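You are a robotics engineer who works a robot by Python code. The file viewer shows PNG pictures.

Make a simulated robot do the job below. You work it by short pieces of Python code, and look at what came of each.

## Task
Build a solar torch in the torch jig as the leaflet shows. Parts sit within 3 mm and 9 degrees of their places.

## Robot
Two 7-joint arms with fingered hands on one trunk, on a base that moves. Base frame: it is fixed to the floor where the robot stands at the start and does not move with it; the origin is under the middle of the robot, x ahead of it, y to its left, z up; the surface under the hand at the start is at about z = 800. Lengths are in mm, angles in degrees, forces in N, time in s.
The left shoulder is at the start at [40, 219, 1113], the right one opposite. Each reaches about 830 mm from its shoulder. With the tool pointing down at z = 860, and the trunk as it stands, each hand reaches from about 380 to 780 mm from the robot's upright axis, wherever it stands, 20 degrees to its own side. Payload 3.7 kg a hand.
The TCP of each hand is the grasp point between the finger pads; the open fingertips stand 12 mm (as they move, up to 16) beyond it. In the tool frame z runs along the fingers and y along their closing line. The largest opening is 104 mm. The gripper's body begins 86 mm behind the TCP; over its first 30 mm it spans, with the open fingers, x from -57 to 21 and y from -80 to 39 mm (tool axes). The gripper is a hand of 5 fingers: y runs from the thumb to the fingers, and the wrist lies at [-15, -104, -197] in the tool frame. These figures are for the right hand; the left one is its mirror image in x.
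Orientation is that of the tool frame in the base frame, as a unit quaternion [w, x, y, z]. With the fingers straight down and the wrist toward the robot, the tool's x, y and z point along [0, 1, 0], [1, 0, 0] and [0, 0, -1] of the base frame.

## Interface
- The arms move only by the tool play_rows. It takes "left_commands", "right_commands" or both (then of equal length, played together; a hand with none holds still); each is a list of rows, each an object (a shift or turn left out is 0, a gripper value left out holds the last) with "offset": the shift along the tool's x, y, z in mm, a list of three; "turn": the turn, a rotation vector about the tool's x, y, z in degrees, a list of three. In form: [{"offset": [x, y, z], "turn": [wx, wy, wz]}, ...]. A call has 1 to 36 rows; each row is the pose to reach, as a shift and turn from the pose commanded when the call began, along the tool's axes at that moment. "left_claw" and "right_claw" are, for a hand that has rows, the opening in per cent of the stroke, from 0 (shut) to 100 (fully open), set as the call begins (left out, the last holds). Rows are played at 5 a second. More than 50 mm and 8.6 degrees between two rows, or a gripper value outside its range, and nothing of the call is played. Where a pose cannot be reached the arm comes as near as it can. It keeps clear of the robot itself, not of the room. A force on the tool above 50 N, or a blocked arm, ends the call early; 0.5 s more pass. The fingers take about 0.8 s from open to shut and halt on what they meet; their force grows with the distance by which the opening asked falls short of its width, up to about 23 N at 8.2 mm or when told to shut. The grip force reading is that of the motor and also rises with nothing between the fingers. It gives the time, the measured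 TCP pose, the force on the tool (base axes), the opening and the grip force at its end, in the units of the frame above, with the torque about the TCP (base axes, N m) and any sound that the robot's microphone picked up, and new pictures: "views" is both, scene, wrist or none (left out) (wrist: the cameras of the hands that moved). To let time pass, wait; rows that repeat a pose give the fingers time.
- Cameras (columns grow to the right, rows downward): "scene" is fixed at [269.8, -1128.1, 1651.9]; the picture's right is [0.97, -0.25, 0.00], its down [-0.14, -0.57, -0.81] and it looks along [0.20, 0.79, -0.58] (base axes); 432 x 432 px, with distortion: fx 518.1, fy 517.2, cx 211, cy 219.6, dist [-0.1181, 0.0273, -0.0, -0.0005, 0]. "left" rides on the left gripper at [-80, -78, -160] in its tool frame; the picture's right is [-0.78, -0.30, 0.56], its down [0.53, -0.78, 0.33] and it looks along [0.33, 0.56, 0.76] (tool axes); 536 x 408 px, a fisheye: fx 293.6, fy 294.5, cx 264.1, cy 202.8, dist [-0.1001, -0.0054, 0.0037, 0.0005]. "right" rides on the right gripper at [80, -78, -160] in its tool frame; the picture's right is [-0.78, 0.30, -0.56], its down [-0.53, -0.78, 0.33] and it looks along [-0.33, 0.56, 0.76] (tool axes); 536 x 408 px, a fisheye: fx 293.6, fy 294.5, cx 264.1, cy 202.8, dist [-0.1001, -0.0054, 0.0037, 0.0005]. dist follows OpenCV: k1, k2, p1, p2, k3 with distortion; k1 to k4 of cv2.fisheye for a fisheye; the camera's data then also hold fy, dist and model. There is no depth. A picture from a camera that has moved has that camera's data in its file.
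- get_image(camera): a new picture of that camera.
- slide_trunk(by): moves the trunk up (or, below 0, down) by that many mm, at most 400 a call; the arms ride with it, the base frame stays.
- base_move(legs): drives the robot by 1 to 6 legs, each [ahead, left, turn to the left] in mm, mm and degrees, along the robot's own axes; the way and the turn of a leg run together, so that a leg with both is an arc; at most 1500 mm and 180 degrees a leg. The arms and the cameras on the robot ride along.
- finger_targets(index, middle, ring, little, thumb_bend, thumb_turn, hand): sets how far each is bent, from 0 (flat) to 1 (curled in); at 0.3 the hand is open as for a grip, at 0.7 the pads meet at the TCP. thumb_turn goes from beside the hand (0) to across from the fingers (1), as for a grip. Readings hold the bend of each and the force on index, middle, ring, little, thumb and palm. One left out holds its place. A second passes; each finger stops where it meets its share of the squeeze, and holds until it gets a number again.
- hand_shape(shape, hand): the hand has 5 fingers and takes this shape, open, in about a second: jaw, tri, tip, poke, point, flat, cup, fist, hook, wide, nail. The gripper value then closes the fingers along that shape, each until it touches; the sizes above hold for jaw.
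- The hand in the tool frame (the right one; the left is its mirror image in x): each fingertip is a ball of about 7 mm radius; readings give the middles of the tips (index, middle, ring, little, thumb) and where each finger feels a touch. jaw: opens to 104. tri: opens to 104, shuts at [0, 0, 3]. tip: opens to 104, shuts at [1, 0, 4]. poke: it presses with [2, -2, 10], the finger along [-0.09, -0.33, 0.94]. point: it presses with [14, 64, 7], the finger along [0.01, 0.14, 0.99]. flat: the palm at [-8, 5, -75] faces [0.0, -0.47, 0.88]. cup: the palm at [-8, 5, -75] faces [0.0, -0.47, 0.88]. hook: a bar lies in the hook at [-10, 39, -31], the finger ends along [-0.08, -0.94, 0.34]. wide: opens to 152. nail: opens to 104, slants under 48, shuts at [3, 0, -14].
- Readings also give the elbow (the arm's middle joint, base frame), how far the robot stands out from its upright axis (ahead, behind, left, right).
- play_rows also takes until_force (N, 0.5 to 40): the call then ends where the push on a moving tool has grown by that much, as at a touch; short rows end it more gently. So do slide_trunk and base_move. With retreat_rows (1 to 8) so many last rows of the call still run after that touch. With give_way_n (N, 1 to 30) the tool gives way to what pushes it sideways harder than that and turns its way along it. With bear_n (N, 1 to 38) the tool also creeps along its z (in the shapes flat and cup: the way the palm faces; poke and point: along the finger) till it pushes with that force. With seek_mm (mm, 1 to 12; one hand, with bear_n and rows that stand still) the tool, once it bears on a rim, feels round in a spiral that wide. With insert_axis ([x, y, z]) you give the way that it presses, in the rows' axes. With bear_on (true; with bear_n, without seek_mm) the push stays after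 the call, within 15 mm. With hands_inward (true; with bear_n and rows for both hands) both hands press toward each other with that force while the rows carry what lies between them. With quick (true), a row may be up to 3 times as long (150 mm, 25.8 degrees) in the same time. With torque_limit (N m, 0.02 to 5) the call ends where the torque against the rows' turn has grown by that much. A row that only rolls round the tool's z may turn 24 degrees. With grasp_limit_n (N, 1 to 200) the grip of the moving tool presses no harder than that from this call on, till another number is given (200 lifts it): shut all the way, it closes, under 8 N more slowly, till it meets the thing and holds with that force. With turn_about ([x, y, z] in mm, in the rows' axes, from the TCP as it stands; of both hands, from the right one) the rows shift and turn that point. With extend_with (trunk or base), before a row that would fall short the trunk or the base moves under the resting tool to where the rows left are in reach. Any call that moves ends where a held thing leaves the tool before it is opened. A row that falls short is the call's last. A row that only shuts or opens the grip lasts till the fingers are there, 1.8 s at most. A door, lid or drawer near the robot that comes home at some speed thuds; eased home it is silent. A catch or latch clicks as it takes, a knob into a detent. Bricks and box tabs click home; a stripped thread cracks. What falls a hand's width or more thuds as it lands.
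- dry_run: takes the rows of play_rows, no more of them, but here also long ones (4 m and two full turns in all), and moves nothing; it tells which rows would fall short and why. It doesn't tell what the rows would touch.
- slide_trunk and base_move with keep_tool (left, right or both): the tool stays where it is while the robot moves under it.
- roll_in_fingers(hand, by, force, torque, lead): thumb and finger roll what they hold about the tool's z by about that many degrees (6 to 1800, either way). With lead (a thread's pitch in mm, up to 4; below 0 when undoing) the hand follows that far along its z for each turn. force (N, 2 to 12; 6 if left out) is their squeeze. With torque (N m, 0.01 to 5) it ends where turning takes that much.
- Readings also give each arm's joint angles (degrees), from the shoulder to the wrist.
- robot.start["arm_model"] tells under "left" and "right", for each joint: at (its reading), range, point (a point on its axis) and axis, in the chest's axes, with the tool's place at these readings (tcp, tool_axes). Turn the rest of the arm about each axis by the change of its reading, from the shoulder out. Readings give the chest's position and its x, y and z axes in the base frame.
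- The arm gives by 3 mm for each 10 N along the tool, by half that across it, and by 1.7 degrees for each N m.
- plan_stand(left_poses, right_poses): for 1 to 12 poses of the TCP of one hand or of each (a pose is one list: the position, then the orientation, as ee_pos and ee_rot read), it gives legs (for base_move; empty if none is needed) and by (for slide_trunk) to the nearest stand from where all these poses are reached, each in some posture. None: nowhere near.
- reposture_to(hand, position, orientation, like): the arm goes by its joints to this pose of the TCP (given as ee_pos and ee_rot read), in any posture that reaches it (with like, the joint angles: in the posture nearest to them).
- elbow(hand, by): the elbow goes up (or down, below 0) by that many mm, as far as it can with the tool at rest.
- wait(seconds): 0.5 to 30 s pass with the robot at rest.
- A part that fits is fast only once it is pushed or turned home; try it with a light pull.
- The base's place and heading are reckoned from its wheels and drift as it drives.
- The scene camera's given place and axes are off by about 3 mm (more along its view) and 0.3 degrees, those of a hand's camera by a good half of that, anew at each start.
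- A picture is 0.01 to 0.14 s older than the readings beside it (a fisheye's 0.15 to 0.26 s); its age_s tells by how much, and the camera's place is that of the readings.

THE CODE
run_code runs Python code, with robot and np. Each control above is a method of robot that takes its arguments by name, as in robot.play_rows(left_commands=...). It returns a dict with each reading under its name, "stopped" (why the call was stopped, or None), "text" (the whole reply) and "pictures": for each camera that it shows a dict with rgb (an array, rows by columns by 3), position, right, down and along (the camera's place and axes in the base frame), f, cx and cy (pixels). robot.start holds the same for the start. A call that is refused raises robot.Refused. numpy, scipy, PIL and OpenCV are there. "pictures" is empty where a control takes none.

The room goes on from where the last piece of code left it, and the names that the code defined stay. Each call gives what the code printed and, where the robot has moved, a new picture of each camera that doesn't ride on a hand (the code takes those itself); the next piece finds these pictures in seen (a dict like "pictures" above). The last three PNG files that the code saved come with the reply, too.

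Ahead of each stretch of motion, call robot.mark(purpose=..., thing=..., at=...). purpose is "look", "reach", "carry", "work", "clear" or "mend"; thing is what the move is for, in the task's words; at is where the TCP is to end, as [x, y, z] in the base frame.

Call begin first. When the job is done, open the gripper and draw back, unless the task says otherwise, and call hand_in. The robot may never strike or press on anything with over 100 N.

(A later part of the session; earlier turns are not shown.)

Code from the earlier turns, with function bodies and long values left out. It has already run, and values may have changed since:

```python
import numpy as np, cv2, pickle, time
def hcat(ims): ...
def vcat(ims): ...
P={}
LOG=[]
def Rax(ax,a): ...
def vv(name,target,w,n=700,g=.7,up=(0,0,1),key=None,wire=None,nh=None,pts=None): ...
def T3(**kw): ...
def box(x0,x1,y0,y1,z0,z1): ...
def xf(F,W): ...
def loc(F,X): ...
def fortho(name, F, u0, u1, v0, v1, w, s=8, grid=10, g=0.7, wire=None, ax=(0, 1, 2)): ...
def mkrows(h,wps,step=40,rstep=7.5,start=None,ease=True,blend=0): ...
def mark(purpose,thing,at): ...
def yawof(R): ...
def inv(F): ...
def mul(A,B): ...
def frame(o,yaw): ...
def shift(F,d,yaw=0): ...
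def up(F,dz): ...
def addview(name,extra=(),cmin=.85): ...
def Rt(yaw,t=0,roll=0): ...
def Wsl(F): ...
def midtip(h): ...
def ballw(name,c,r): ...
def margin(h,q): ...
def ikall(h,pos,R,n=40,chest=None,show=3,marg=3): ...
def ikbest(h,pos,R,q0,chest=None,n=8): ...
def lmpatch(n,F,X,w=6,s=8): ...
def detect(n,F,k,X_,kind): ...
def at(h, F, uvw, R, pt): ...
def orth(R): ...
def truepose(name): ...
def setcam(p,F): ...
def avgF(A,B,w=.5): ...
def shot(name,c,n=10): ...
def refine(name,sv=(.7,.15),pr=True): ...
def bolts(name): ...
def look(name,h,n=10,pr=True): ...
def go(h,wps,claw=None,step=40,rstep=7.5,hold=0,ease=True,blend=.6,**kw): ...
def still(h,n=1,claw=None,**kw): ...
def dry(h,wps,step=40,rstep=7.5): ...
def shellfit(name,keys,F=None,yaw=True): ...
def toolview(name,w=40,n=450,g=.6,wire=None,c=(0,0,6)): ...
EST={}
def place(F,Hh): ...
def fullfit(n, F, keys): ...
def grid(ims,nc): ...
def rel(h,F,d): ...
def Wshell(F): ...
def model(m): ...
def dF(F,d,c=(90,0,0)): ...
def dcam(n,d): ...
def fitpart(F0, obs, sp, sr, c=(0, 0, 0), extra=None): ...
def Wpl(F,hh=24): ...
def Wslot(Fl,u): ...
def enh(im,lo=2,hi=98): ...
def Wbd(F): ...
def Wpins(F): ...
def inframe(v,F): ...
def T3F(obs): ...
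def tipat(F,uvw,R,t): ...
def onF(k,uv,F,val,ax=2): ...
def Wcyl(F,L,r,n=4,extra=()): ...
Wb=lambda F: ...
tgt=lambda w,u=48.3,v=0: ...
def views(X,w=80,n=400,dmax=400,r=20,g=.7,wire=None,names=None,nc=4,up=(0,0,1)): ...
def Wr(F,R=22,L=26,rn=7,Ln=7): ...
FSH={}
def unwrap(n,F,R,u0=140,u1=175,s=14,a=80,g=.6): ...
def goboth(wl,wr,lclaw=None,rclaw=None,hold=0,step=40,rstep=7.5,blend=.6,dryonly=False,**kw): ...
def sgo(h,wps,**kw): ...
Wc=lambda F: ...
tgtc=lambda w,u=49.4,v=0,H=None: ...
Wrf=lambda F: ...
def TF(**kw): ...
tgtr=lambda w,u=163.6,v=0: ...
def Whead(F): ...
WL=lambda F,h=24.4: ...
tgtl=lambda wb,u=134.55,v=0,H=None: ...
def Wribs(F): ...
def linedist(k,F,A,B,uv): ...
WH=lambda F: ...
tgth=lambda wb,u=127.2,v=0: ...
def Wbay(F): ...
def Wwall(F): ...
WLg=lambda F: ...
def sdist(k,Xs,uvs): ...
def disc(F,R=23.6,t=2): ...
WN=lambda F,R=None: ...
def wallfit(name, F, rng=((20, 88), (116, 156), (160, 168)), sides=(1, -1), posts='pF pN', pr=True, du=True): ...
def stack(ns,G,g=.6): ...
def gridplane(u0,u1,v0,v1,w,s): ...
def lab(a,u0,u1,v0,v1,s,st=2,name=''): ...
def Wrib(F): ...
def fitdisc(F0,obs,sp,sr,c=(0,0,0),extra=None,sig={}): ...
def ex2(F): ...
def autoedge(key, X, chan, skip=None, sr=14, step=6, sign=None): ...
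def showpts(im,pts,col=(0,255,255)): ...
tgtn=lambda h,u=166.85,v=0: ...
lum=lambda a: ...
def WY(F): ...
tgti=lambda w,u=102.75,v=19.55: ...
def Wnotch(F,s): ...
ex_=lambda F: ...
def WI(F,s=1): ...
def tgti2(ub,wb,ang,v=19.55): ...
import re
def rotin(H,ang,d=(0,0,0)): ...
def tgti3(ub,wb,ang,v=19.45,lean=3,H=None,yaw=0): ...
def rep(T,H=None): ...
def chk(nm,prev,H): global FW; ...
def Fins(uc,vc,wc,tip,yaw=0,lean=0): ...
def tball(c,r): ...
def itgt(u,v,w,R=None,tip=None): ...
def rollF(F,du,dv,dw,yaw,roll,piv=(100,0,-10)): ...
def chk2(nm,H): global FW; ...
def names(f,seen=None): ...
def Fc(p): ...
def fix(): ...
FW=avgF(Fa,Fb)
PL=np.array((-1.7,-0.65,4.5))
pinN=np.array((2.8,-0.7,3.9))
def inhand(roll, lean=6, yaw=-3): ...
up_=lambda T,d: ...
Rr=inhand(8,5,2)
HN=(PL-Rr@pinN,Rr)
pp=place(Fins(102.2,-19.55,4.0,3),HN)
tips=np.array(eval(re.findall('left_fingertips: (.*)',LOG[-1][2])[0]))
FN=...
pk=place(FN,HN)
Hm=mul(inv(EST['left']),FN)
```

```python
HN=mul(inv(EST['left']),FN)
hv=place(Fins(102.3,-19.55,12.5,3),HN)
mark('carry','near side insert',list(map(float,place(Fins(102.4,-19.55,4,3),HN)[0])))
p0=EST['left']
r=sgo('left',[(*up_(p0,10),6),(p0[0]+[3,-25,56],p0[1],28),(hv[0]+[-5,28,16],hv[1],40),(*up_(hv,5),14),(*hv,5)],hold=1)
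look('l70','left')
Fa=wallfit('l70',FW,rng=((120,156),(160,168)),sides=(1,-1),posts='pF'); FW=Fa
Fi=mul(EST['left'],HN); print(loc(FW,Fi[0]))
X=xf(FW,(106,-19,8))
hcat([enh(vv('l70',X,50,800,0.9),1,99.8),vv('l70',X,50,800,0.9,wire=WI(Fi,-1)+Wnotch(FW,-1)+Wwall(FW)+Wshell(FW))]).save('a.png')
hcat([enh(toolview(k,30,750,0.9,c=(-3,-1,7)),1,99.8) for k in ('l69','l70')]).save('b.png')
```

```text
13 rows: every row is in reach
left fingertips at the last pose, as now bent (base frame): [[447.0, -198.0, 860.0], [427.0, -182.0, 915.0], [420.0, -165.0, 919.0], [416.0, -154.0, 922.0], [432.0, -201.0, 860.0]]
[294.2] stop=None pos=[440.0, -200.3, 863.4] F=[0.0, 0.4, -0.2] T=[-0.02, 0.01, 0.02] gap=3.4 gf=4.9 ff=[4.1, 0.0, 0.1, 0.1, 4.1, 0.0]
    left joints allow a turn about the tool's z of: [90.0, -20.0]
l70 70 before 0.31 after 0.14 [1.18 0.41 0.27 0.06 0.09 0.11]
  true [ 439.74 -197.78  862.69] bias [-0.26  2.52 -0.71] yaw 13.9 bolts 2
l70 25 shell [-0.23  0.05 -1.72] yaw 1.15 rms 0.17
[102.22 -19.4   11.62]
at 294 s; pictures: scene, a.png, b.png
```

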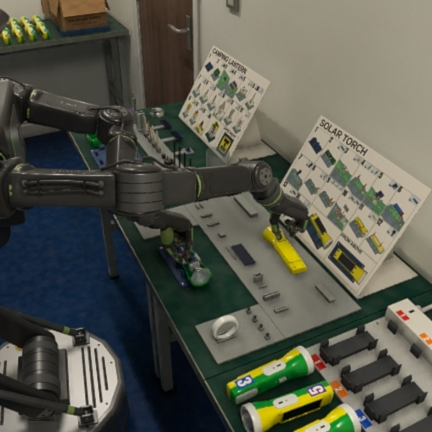

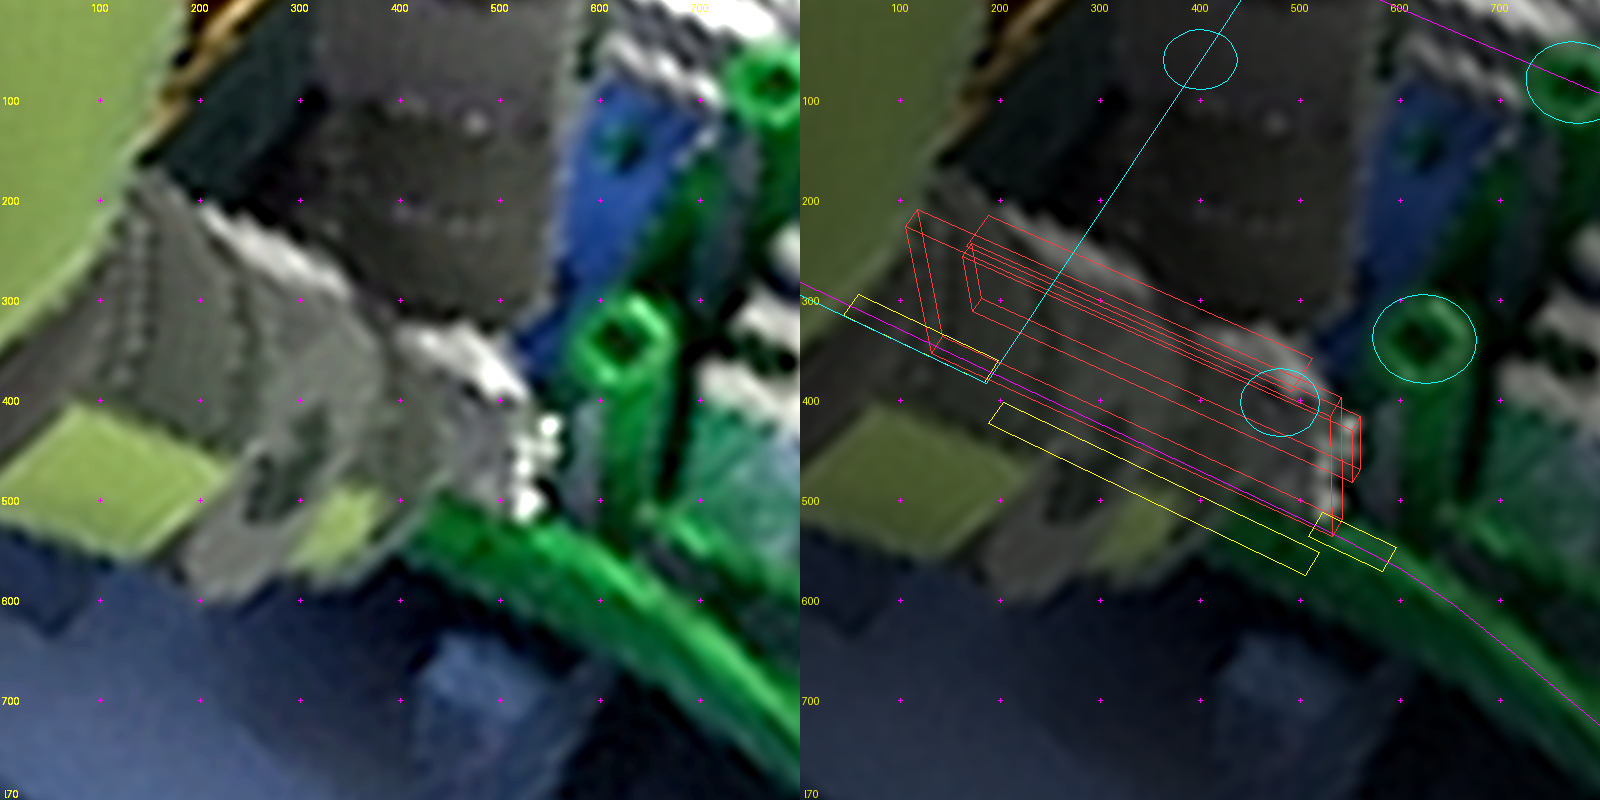

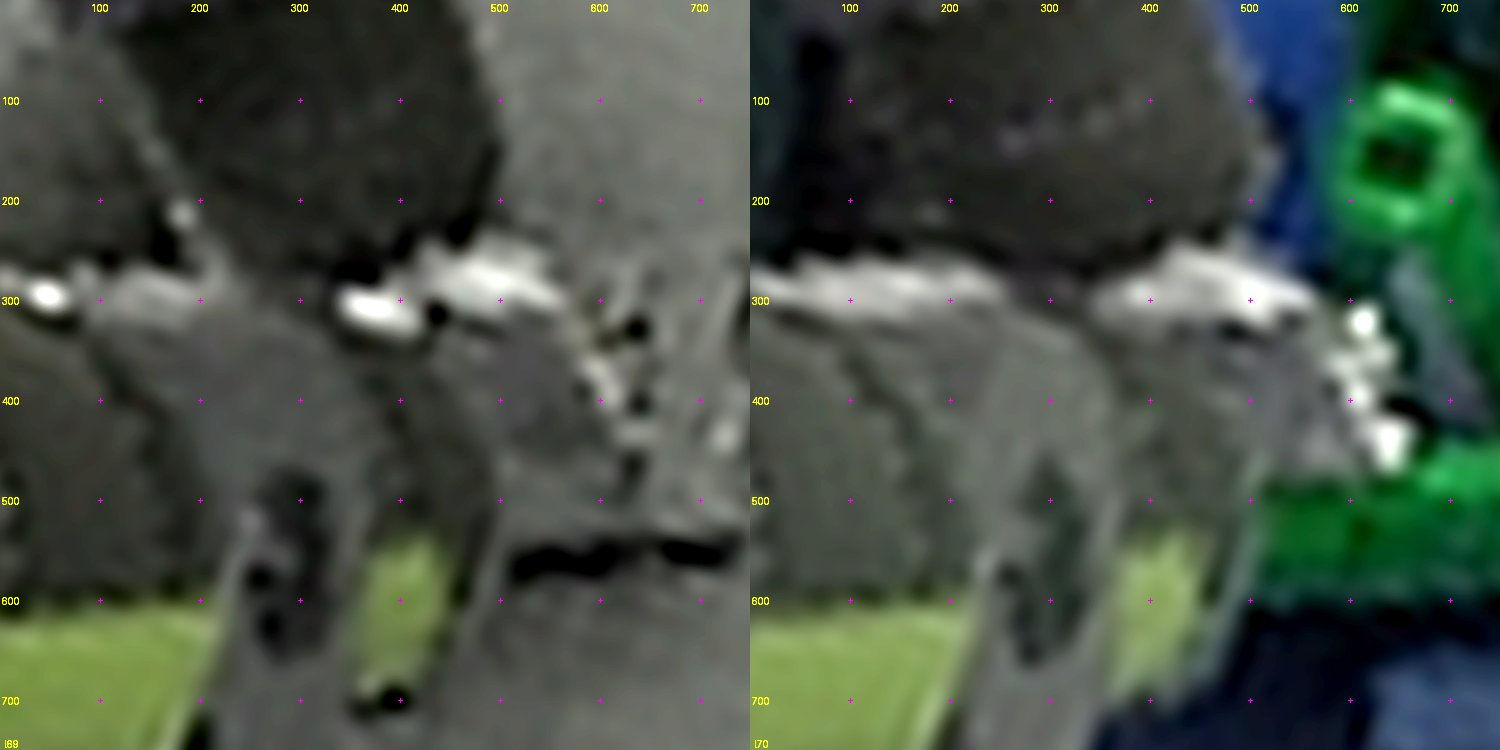

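```python
X=xf(FW,(108,-19,8))
im0=enh(vv('l70',X,32,800,0.9,key='z'),1,99.8)
c=[shift(Fi,(-0.6,0,0)),mul(shift(Fi,(-0.4,0.15,0)),(np.zeros(3),Rax((0,1,0),2)))]
hcat([im0]+[vv('l70',X,32,800,0.9,wire=WI(f,-1)+Wnotch(FW,-1)) for f in c]).resize((1950,650)).save('a.png')
vcat([enh(fortho('r75',FSH['r75'],84,122,-26,-12,0,34,2,0.8),1,99.5),enh(fortho('r75',FSH['r75'],84,122,13,26,0,34,2,0.8),1,99.5),enh(fortho('l67',wallfit('l67',FW,rng=((20,88),(116,156)),sides=(-1,)),84,122,-26,-12,0,34,2,0.8),1,99.5)]).save('b.png')
print(loc(FSH['r75'],P['r75']['position']),loc(FW,P['l67']['position']),loc(FW,P['l70']['position']))
```

```text
l67 18 shell [-0.24 -0.3  -1.72] yaw 0.97 rms 0.11
[102.76  -6.73 209.65] [159.44 -50.49 208.36] [ 154.88 -109.64  186.77]
at 294 s; pictures: a.png, b.png
```

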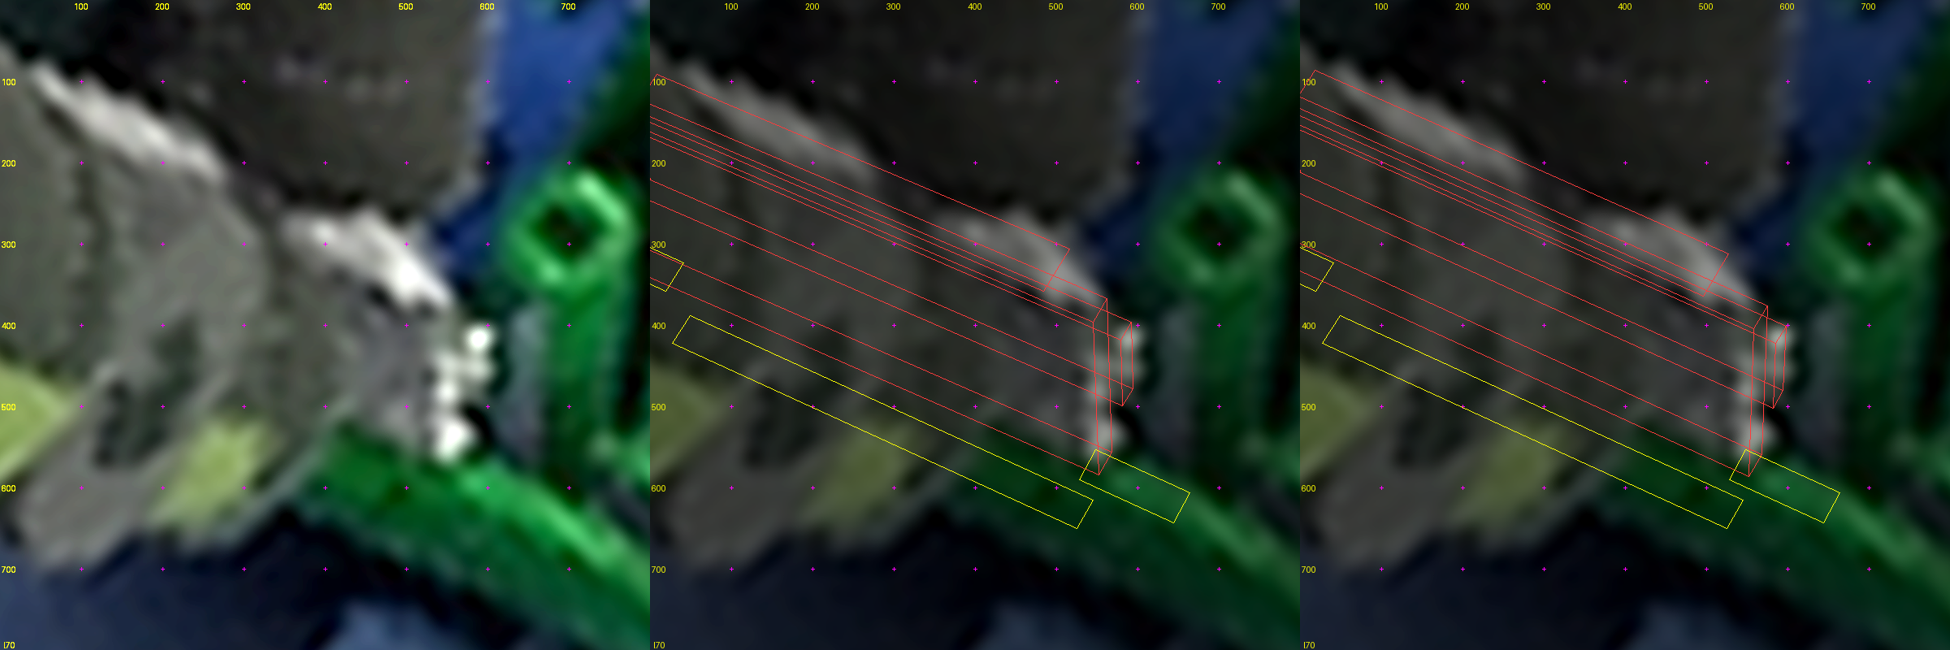

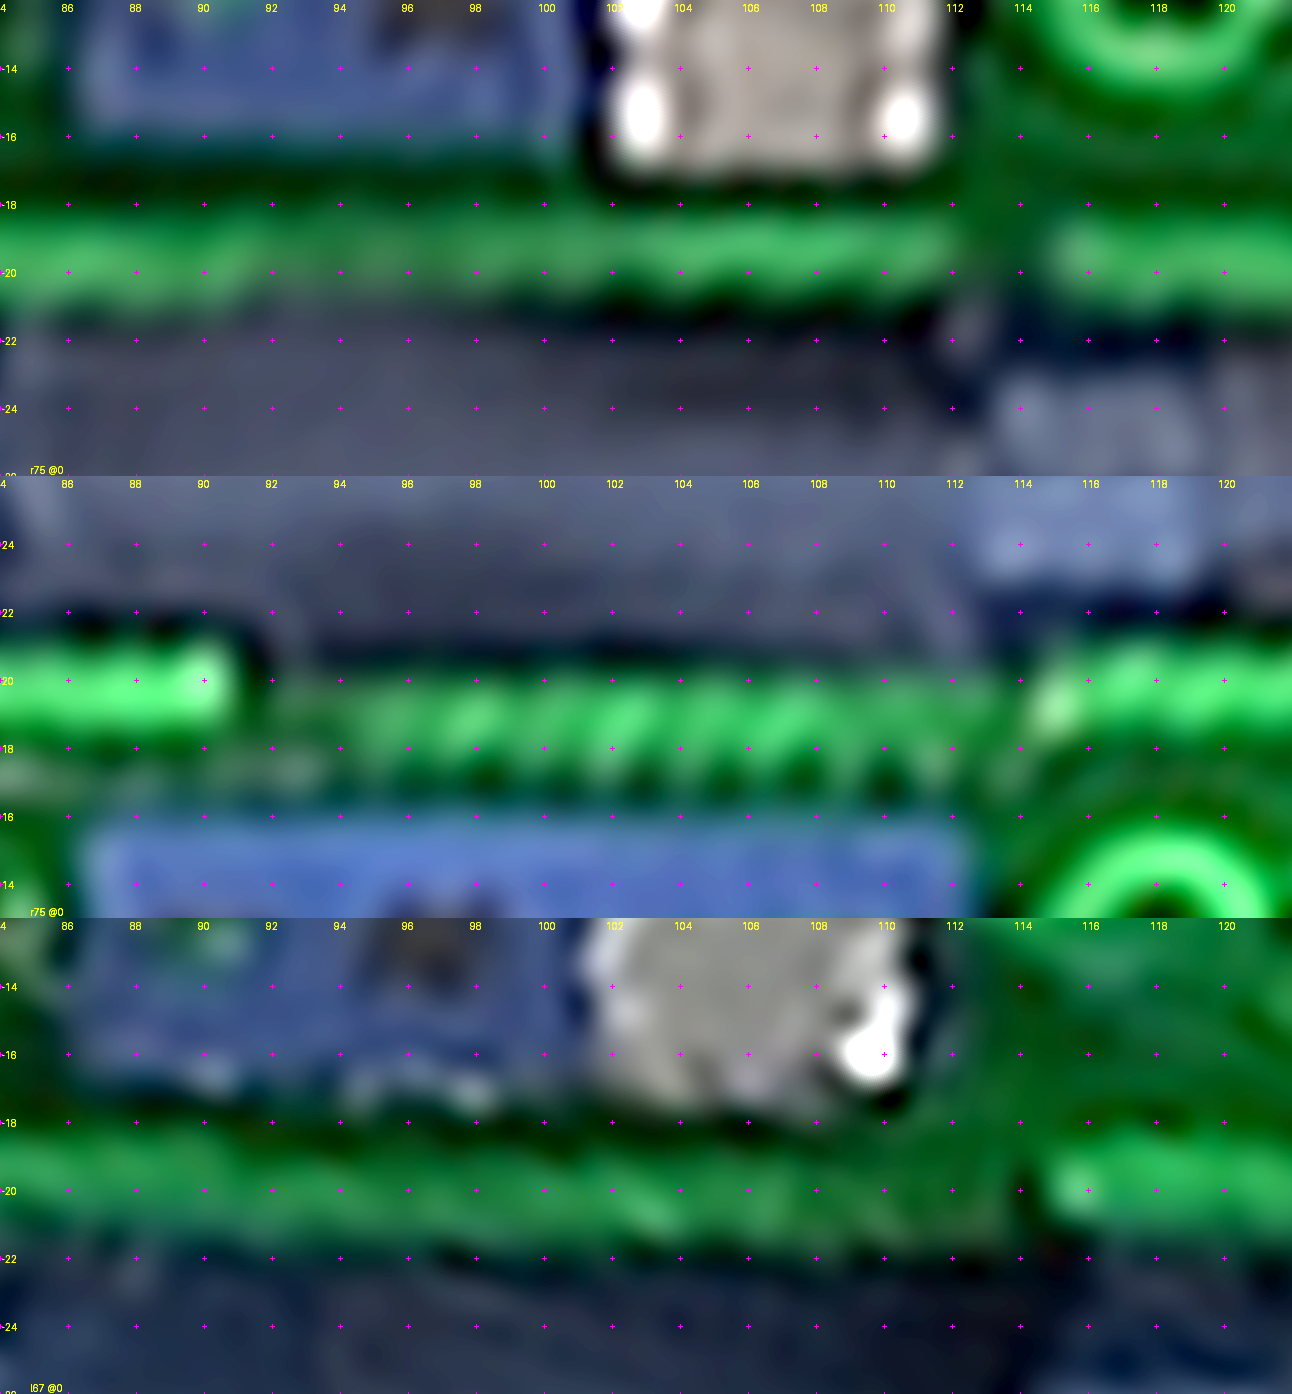

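```python
HN=shift(HN,(-0.6,0.35,0))
def chk3(nm,H):
    global FW
    look(nm,'left')
    Fa=wallfit(nm,FW,rng=((120,156),(160,168)),sides=(1,-1)); FW=Fa
    Fi=mul(EST['left'],H)
    print('centre',loc(FW,Fi[0]),'tailfl',loc(FW,xf(Fi,(-14.6,0,-7.25))),'headfl',loc(FW,xf(Fi,(14.6,0,-7.25))))
    X=xf(FW,(108,-19,5))
    hcat([enh(vv(nm,X,40,800,0.9),1,99.8),vv(nm,X,40,800,0.9,wire=WI(Fi,-1)+Wnotch(FW,-1)+Wwall(FW))]).save('a.png')
    print(re.findall('left_(?:touch).*',LOG[-1][2]))
n1=place(Fins(102.8,-19.65,9.2,5),HN)
r=sgo('left',[(*n1,1.6)],rstep=2,hold=1)
chk3('l71',HN)
```

```text
3 rows: every row is in reach
left fingertips at the last pose, as now bent (base frame): [[447.0, -199.0, 857.0], [427.0, -181.0, 914.0], [420.0, -164.0, 916.0], [416.0, -152.0, 918.0], [432.0, -202.0, 858.0]]
[295.1] stop=None pos=[439.8, -200.2, 860.9] F=[0.3, 0.2, 0.0] T=[0.02, 0.02, 0.02] gap=3.4 gf=5.7 ff=[4.1, 0.0, 0.0, 0.0, 4.2, 0.0]
    left joints allow a turn about the tool's z of: [150.0, -20.0]
l71 67 before 1.03 after 0.19 [ 1.47  0.17 -0.76 -0.08  0.08  0.11]
  true [ 439.2  -198.    860.69] bias [-0.6   2.2  -0.21] yaw 14.7 bolts 2
l71 26 shell [-0.36 -0.58 -1.72] yaw 1.35 rms 0.17
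centre [102.11 -19.09   9.57] tailfl [ 88.19 -19.06   1.09] headfl [117.28 -19.1    3.61]
['left_touch: [[-1.3, 2.3, 2.4], -, -, -, [-0.9, -2.5, 2.3]]']
at 295 s; pictures: scene, a.png
```

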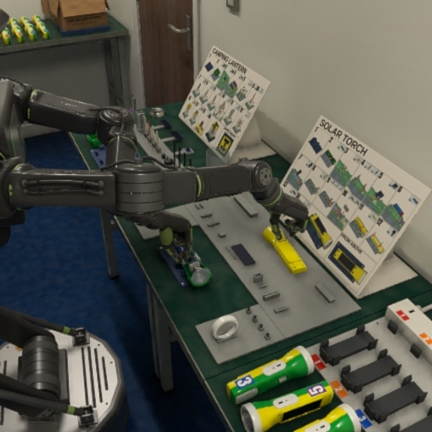

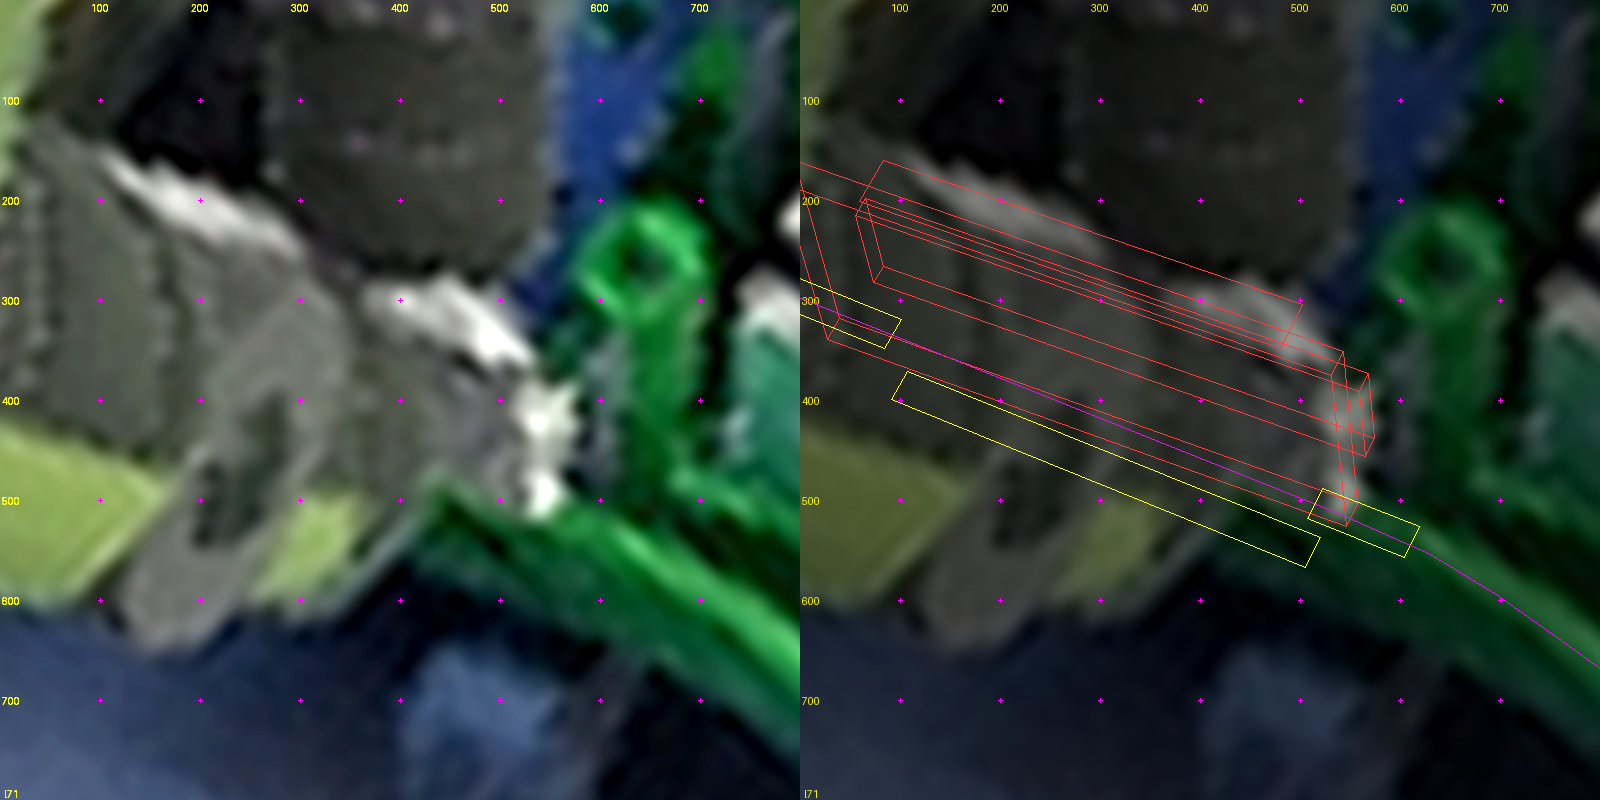

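```python
n2=rel('left',FW,(0.7,-0.65,-0.7))
r=sgo('left',[(*n2,1.6)],hold=1)
chk3('l72',HN)
```

```text
1 rows: every row is in reach
left fingertips at the last pose, as now bent (base frame): [[446.0, -200.0, 857.0], [427.0, -181.0, 913.0], [420.0, -164.0, 916.0], [415.0, -152.0, 918.0], [432.0, -203.0, 857.0]]
[295.6] stop=None pos=[439.0, -199.9, 861.5] F=[-0.7, -0.4, 0.0] T=[0.0, 0.0, 0.03] gap=3.4 gf=5.6 ff=[4.1, 0.0, 0.0, 0.1, 4.1, 0.0]
    left joints allow a turn about the tool's z of: [150.0, -20.0]
l72 70 before 0.49 after 0.17 [ 0.66  0.04 -0.05 -0.04 -0.08  0.  ]
  true [ 438.81 -199.05  860.54] bias [-0.19  0.85 -0.96] yaw 14.9 bolts 2
l72 28 shell [-0.11 -0.47 -1.72] yaw 1.32 rms 0.15
centre [102.84 -19.77   9.42] tailfl [ 88.93 -19.78   0.9 ] headfl [118.02 -19.74   3.48]
['left_touch: [[-1.4, 2.1, 3.2], -, -, -, [-0.7, -1.2, 3.4]]']
at 296 s; pictures: scene, a.png
```

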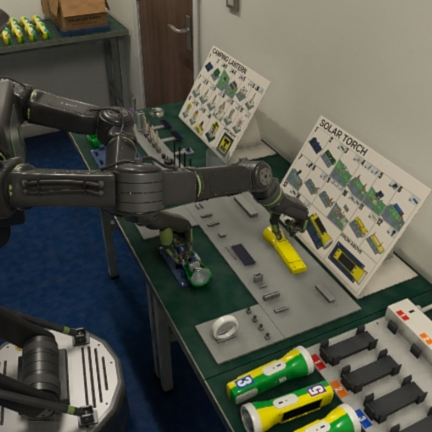

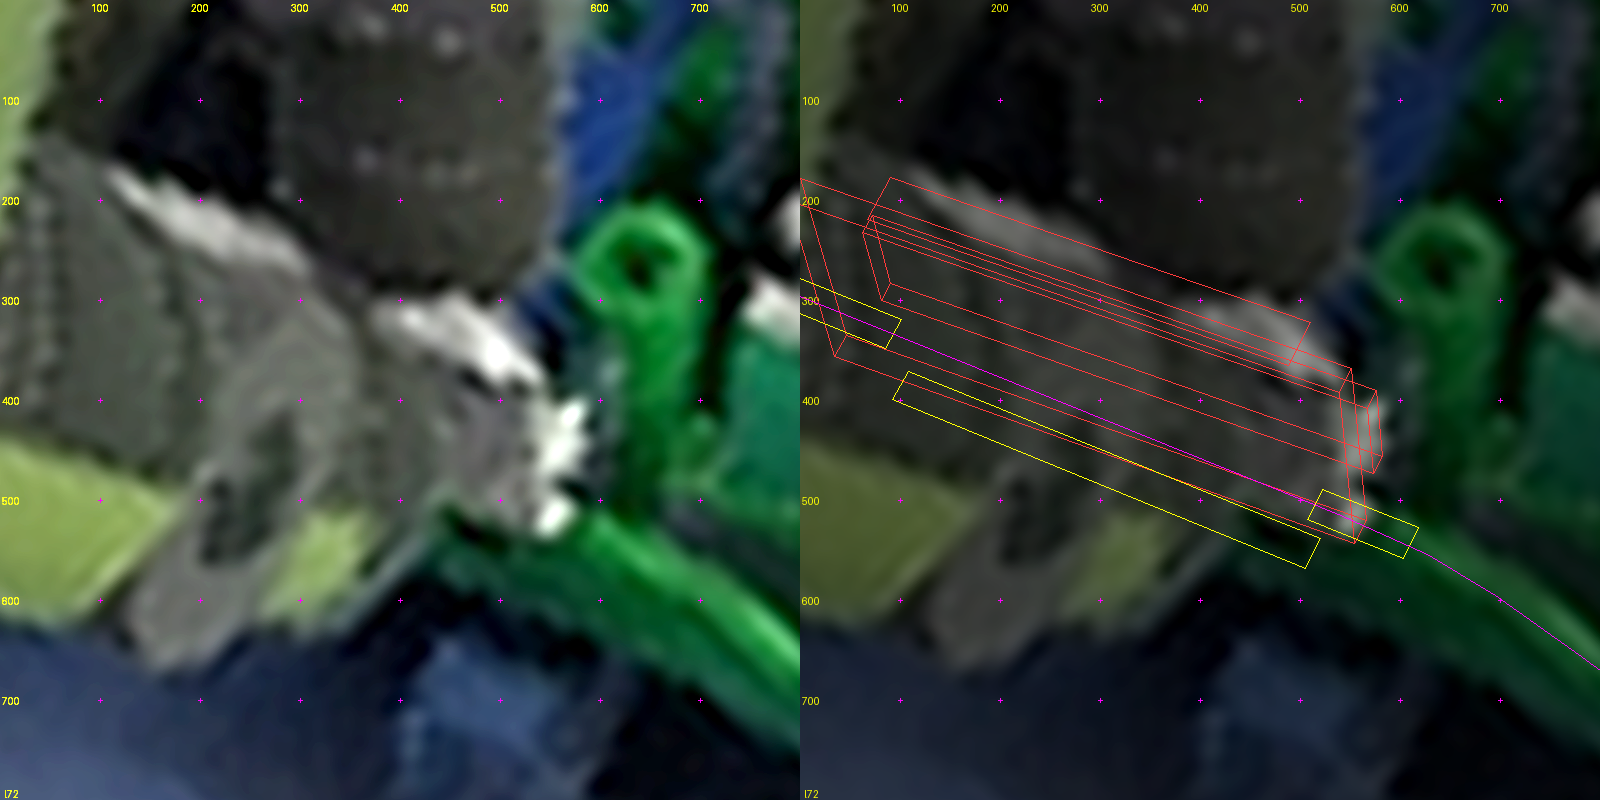

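```python
n3=rel('left',FW,(0.1,0.0,-2.8))
r=sgo('left',[(*n3,1.5)],hold=1)
chk3('l73',HN)
hcat([enh(toolview(k,30,750,0.9,c=(-3,-1,7)),1,99.8) for k in ('l72','l73')]).save('b.png')
```

```text
4 rows: every row is in reach
left fingertips at the last pose, as now bent (base frame): [[446.0, -200.0, 854.0], [427.0, -182.0, 910.0], [420.0, -165.0, 913.0], [415.0, -152.0, 915.0], [432.0, -203.0, 855.0]]
[296.7] stop=None pos=[437.5, -200.3, 858.1] F=[-0.5, 0.2, -0.1] T=[-0.01, 0.01, -0.06] gap=3.4 gf=4.6 ff=[4.1, 0.1, 0.0, 0.0, 4.1, 0.0]
    left joints allow a turn about the tool's z of: [150.0, -20.0]
l73 67 before 0.39 after 0.17 [ 0.78 -0.05 -0.13 -0.02 -0.02  0.05]
  true [ 438.26 -199.22  857.72] bias [ 0.76  1.08 -0.38] yaw 14.9 bolts 1
l73 28 shell [-0.16 -0.08 -1.72] yaw 1.08 rms 0.16
centre [103.03 -20.6    6.6 ] tailfl [ 89.12 -20.68  -1.92] headfl [118.21 -20.52   0.67]
['left_touch: [[-1.5, 2.3, 3.2], -, -, -, [-0.2, -2.3, 3.3]]']
at 297 s; pictures: scene, a.png, b.png
```

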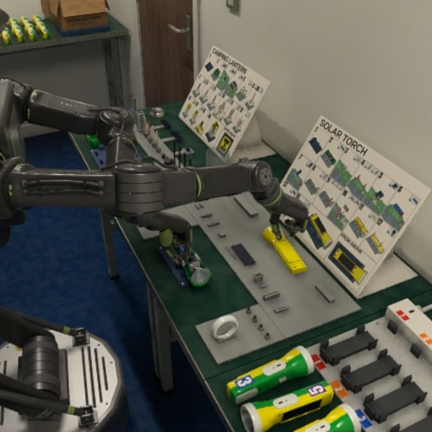

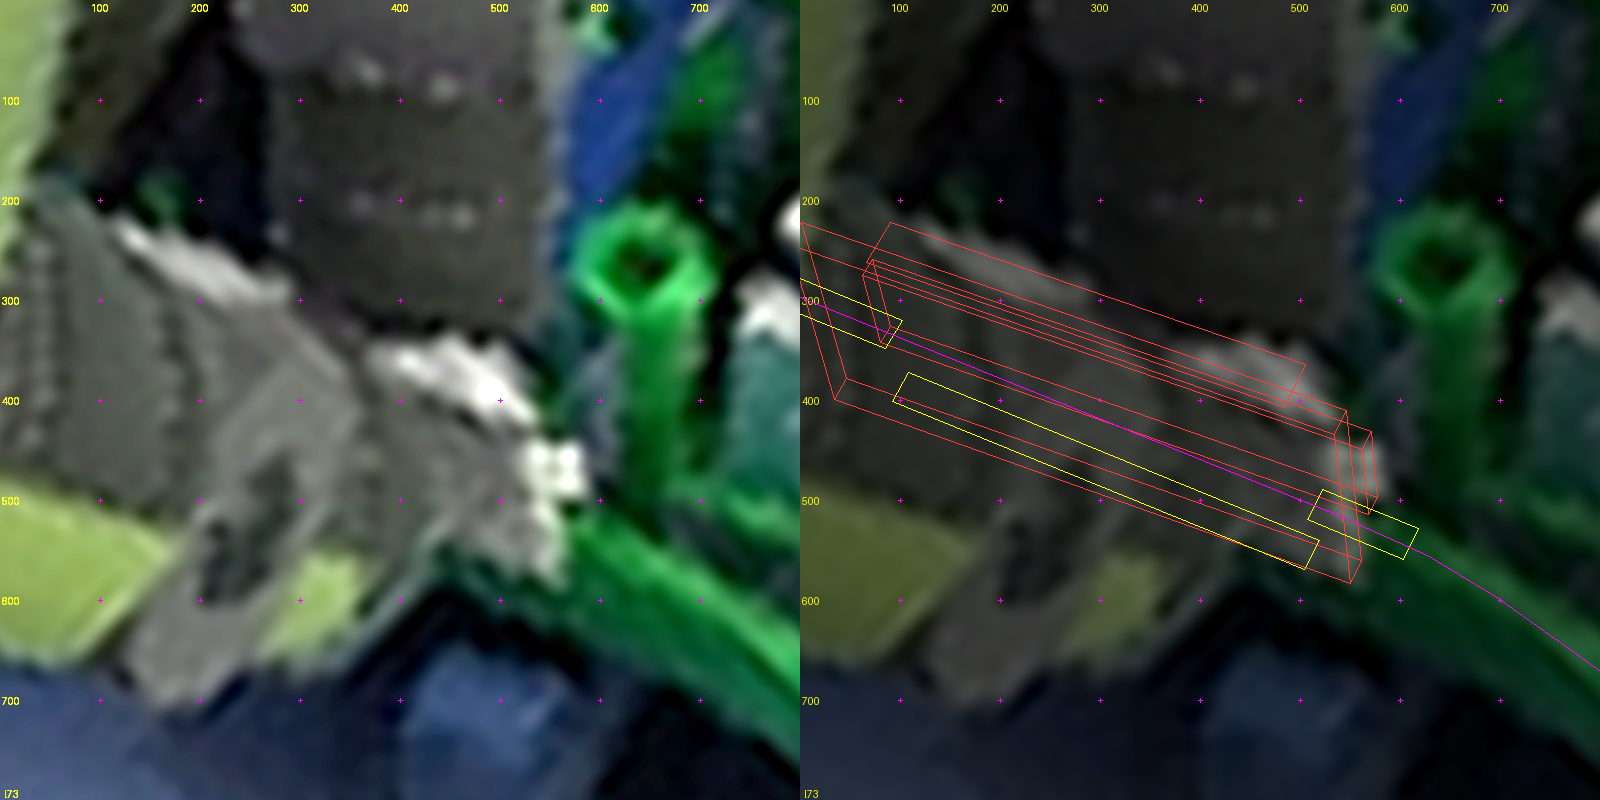

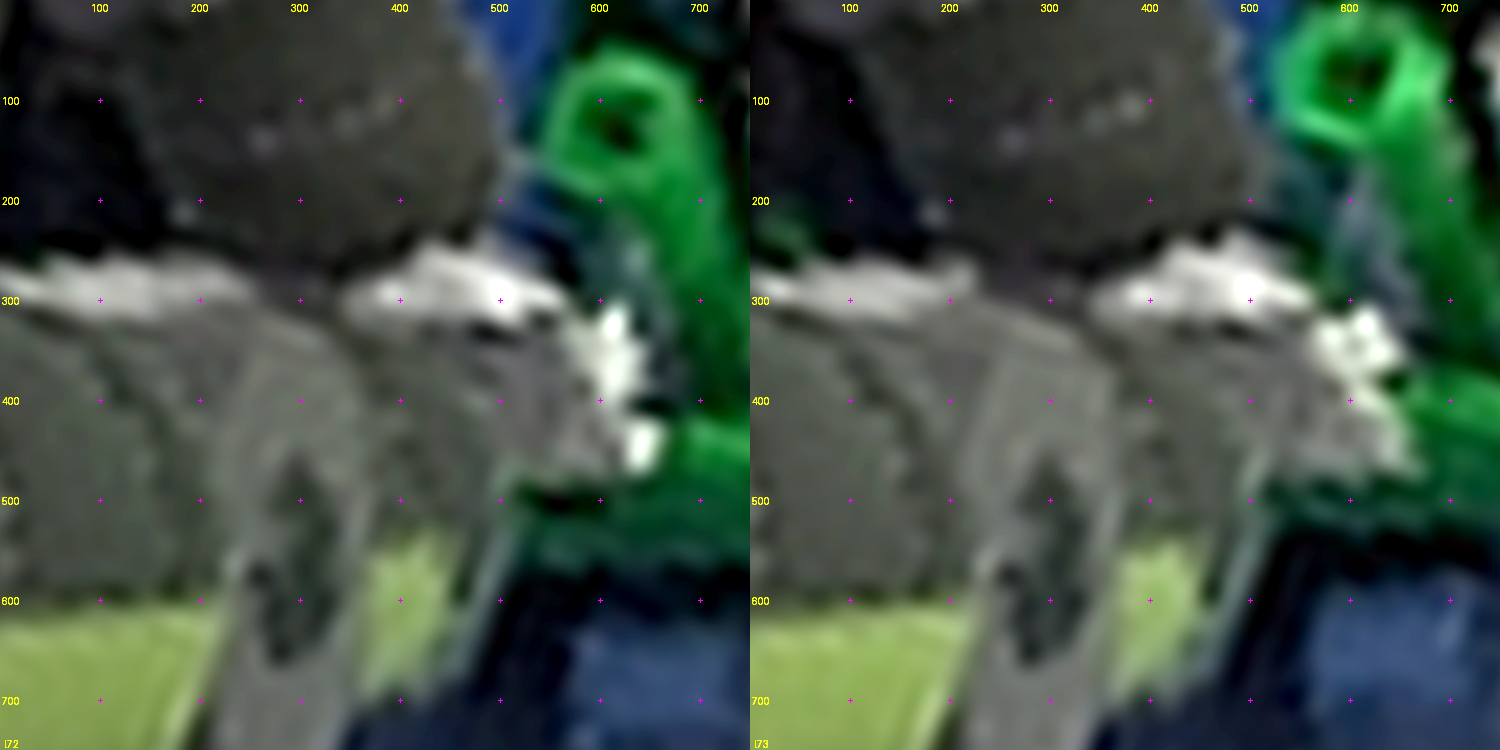

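```python
n4=rel('left',FW,(-1.2,0.95,-0.4))
r=sgo('left',[(*n4,1.7)],hold=1)
chk3('l74',HN)
hcat([enh(toolview(k,30,750,0.9,c=(-3,-1,7)),1,99.8) for k in ('l73','l74')]).save('b.png')
```

```text
1 rows: every row is in reach
left fingertips at the last pose, as now bent (base frame): [[447.0, -199.0, 854.0], [427.0, -180.0, 910.0], [421.0, -163.0, 912.0], [416.0, -151.0, 914.0], [432.0, -201.0, 854.0]]
[297.3] stop=None pos=[438.4, -197.6, 856.1] F=[0.1, -0.3, 0.4] T=[-0.01, 0.01, 0.02] gap=3.4 gf=5.0 ff=[4.2, 0.0, 0.1, 0.0, 4.0, 0.0]
    left joints allow a turn about the tool's z of: [150.0, -20.0]
l74 68 before 0.28 after 0.14 [-0.24  0.11  0.06 -0.02  0.    0.03]
  true [ 439.02 -198.01  856.64] bias [ 0.62 -0.41  0.54] yaw 14.9 bolts 1
l74 27 shell [-0.44 -0.06 -1.72] yaw 1.07 rms 0.17
centre [102.26 -19.65   5.52] tailfl [ 88.36 -19.73  -2.99] headfl [117.44 -19.55  -0.42]
['left_touch: [[-0.6, 2.9, 3.2], -, -, -, [-1.2, -1.9, 3.7]]']
at 297 s; pictures: scene, a.png, b.png
```

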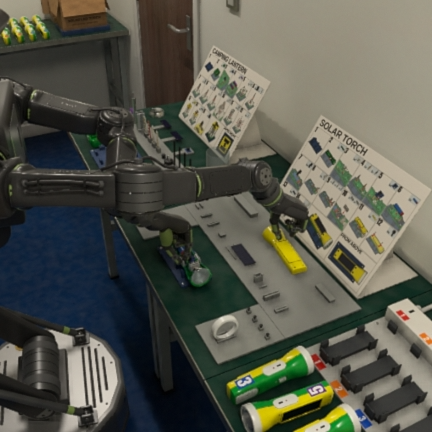

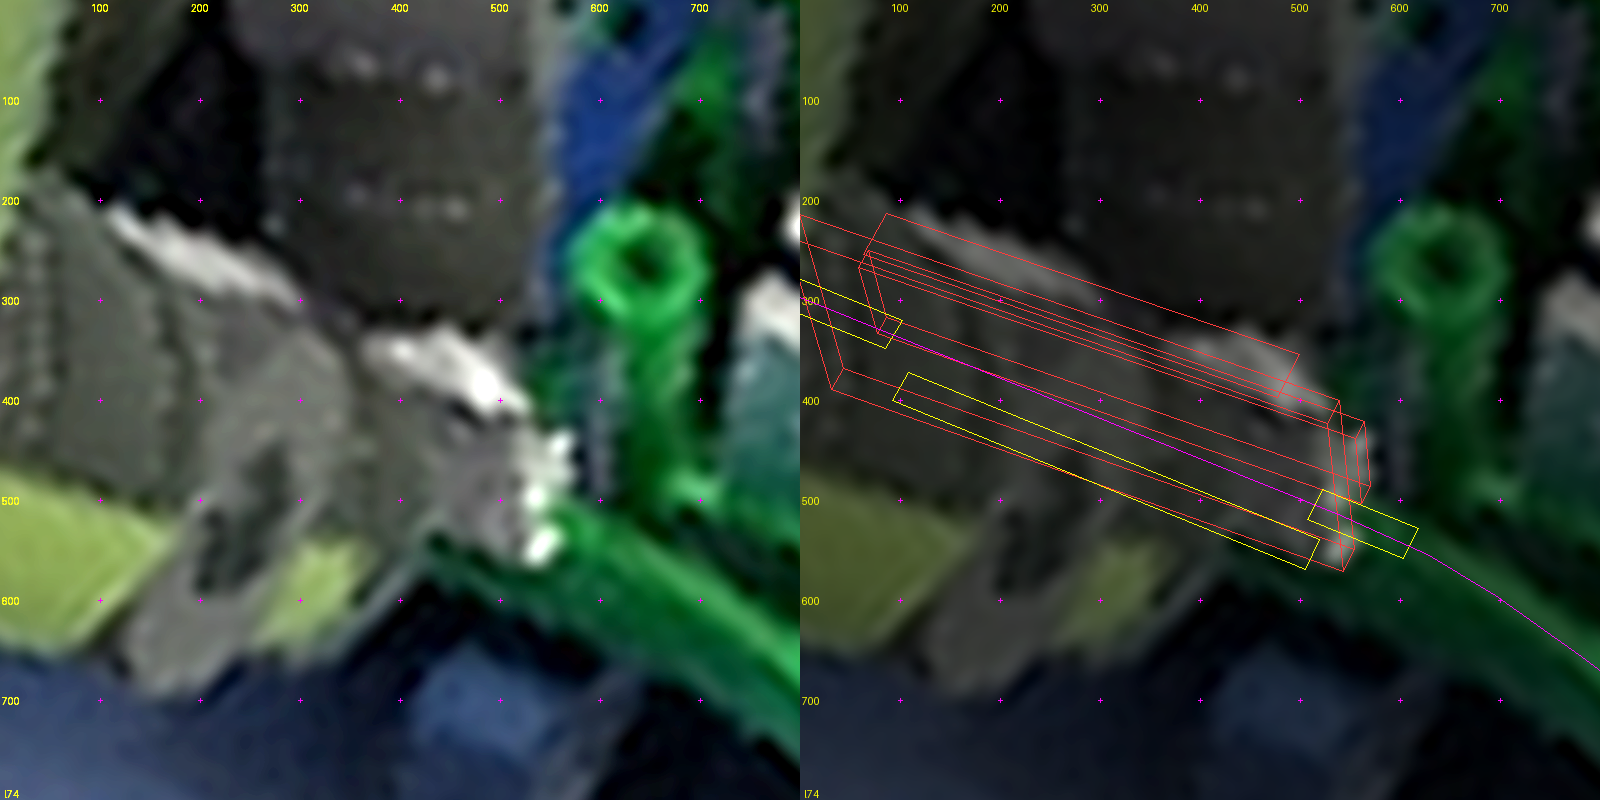

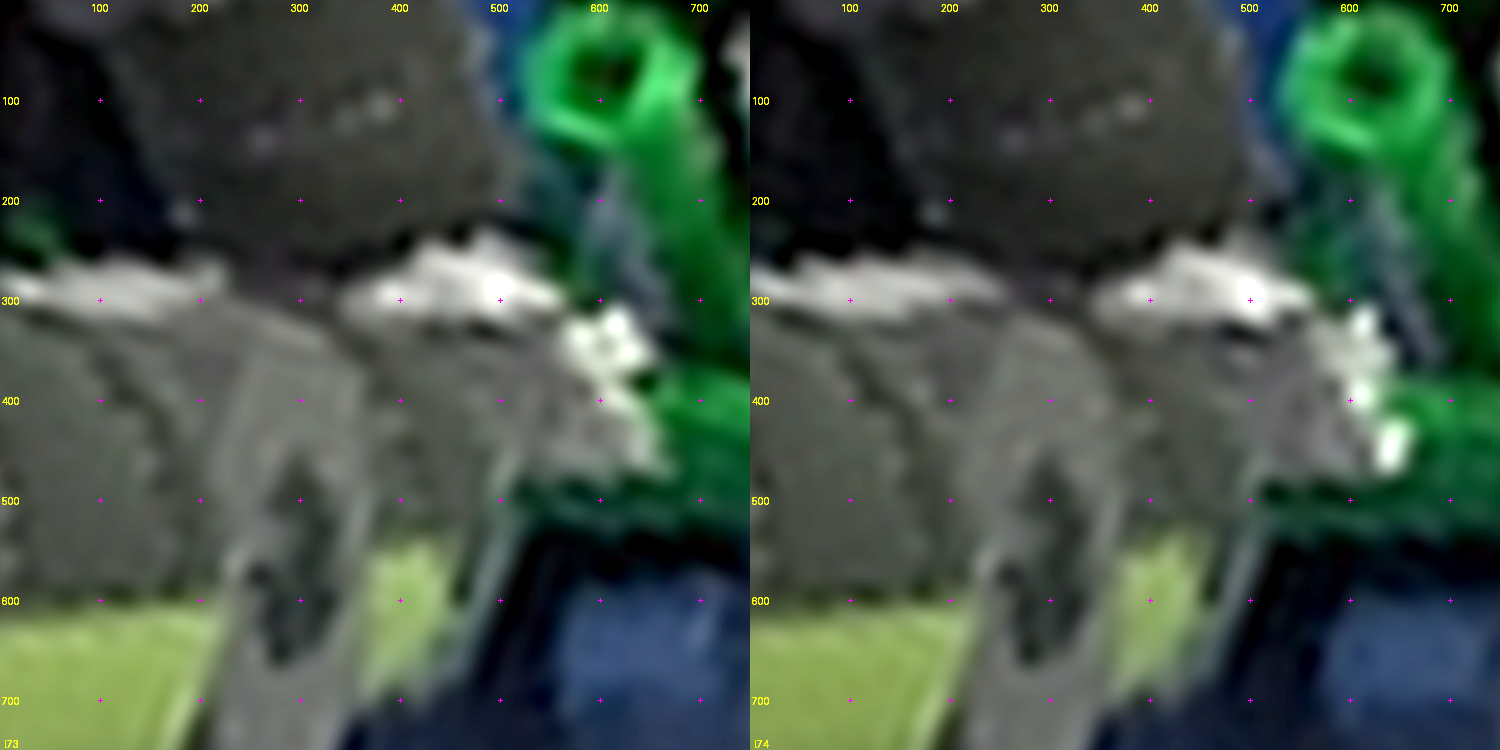

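```python
n5=rel('left',FW,(-0.3,-0.15,-1.4))
r=sgo('left',[(*n5,1.5)],hold=1)
chk3('l75',HN)
hcat([enh(toolview(k,30,750,0.9,c=(-3,-1,7)),1,99.8) for k in ('l74','l75')]).save('b.png')
```

```text
1 rows: every row is in reach
left fingertips at the last pose, as now bent (base frame): [[447.0, -199.0, 852.0], [427.0, -180.0, 908.0], [420.0, -163.0, 911.0], [416.0, -151.0, 913.0], [432.0, -201.0, 853.0]]
[297.8] stop=None pos=[438.8, -197.5, 855.9] F=[0.5, -0.7, -1.1] T=[-0.02, 0.0, -0.01] gap=3.4 gf=4.9 ff=[4.1, 0.0, 0.0, 0.1, 4.2, 0.0]
    left joints allow a turn about the tool's z of: [150.0, -20.0]
l75 67 before 0.45 after 0.17 [-0.18  0.51 -0.31 -0.02 -0.02  0.07]
  true [ 439.52 -197.68  856.07] bias [ 0.72 -0.18  0.17] yaw 14.8 bolts 1
l75 27 shell [-0.49 -0.11 -1.72] yaw 1.09 rms 0.21
centre [102.09 -19.06   4.95] tailfl [ 88.19 -19.13  -3.57] headfl [117.27 -18.98  -0.98]
['left_touch: [[-1.4, 2.1, 2.6], -, -, -, [-1.1, -1.8, 2.9]]']
at 298 s; pictures: scene, a.png, b.png
```

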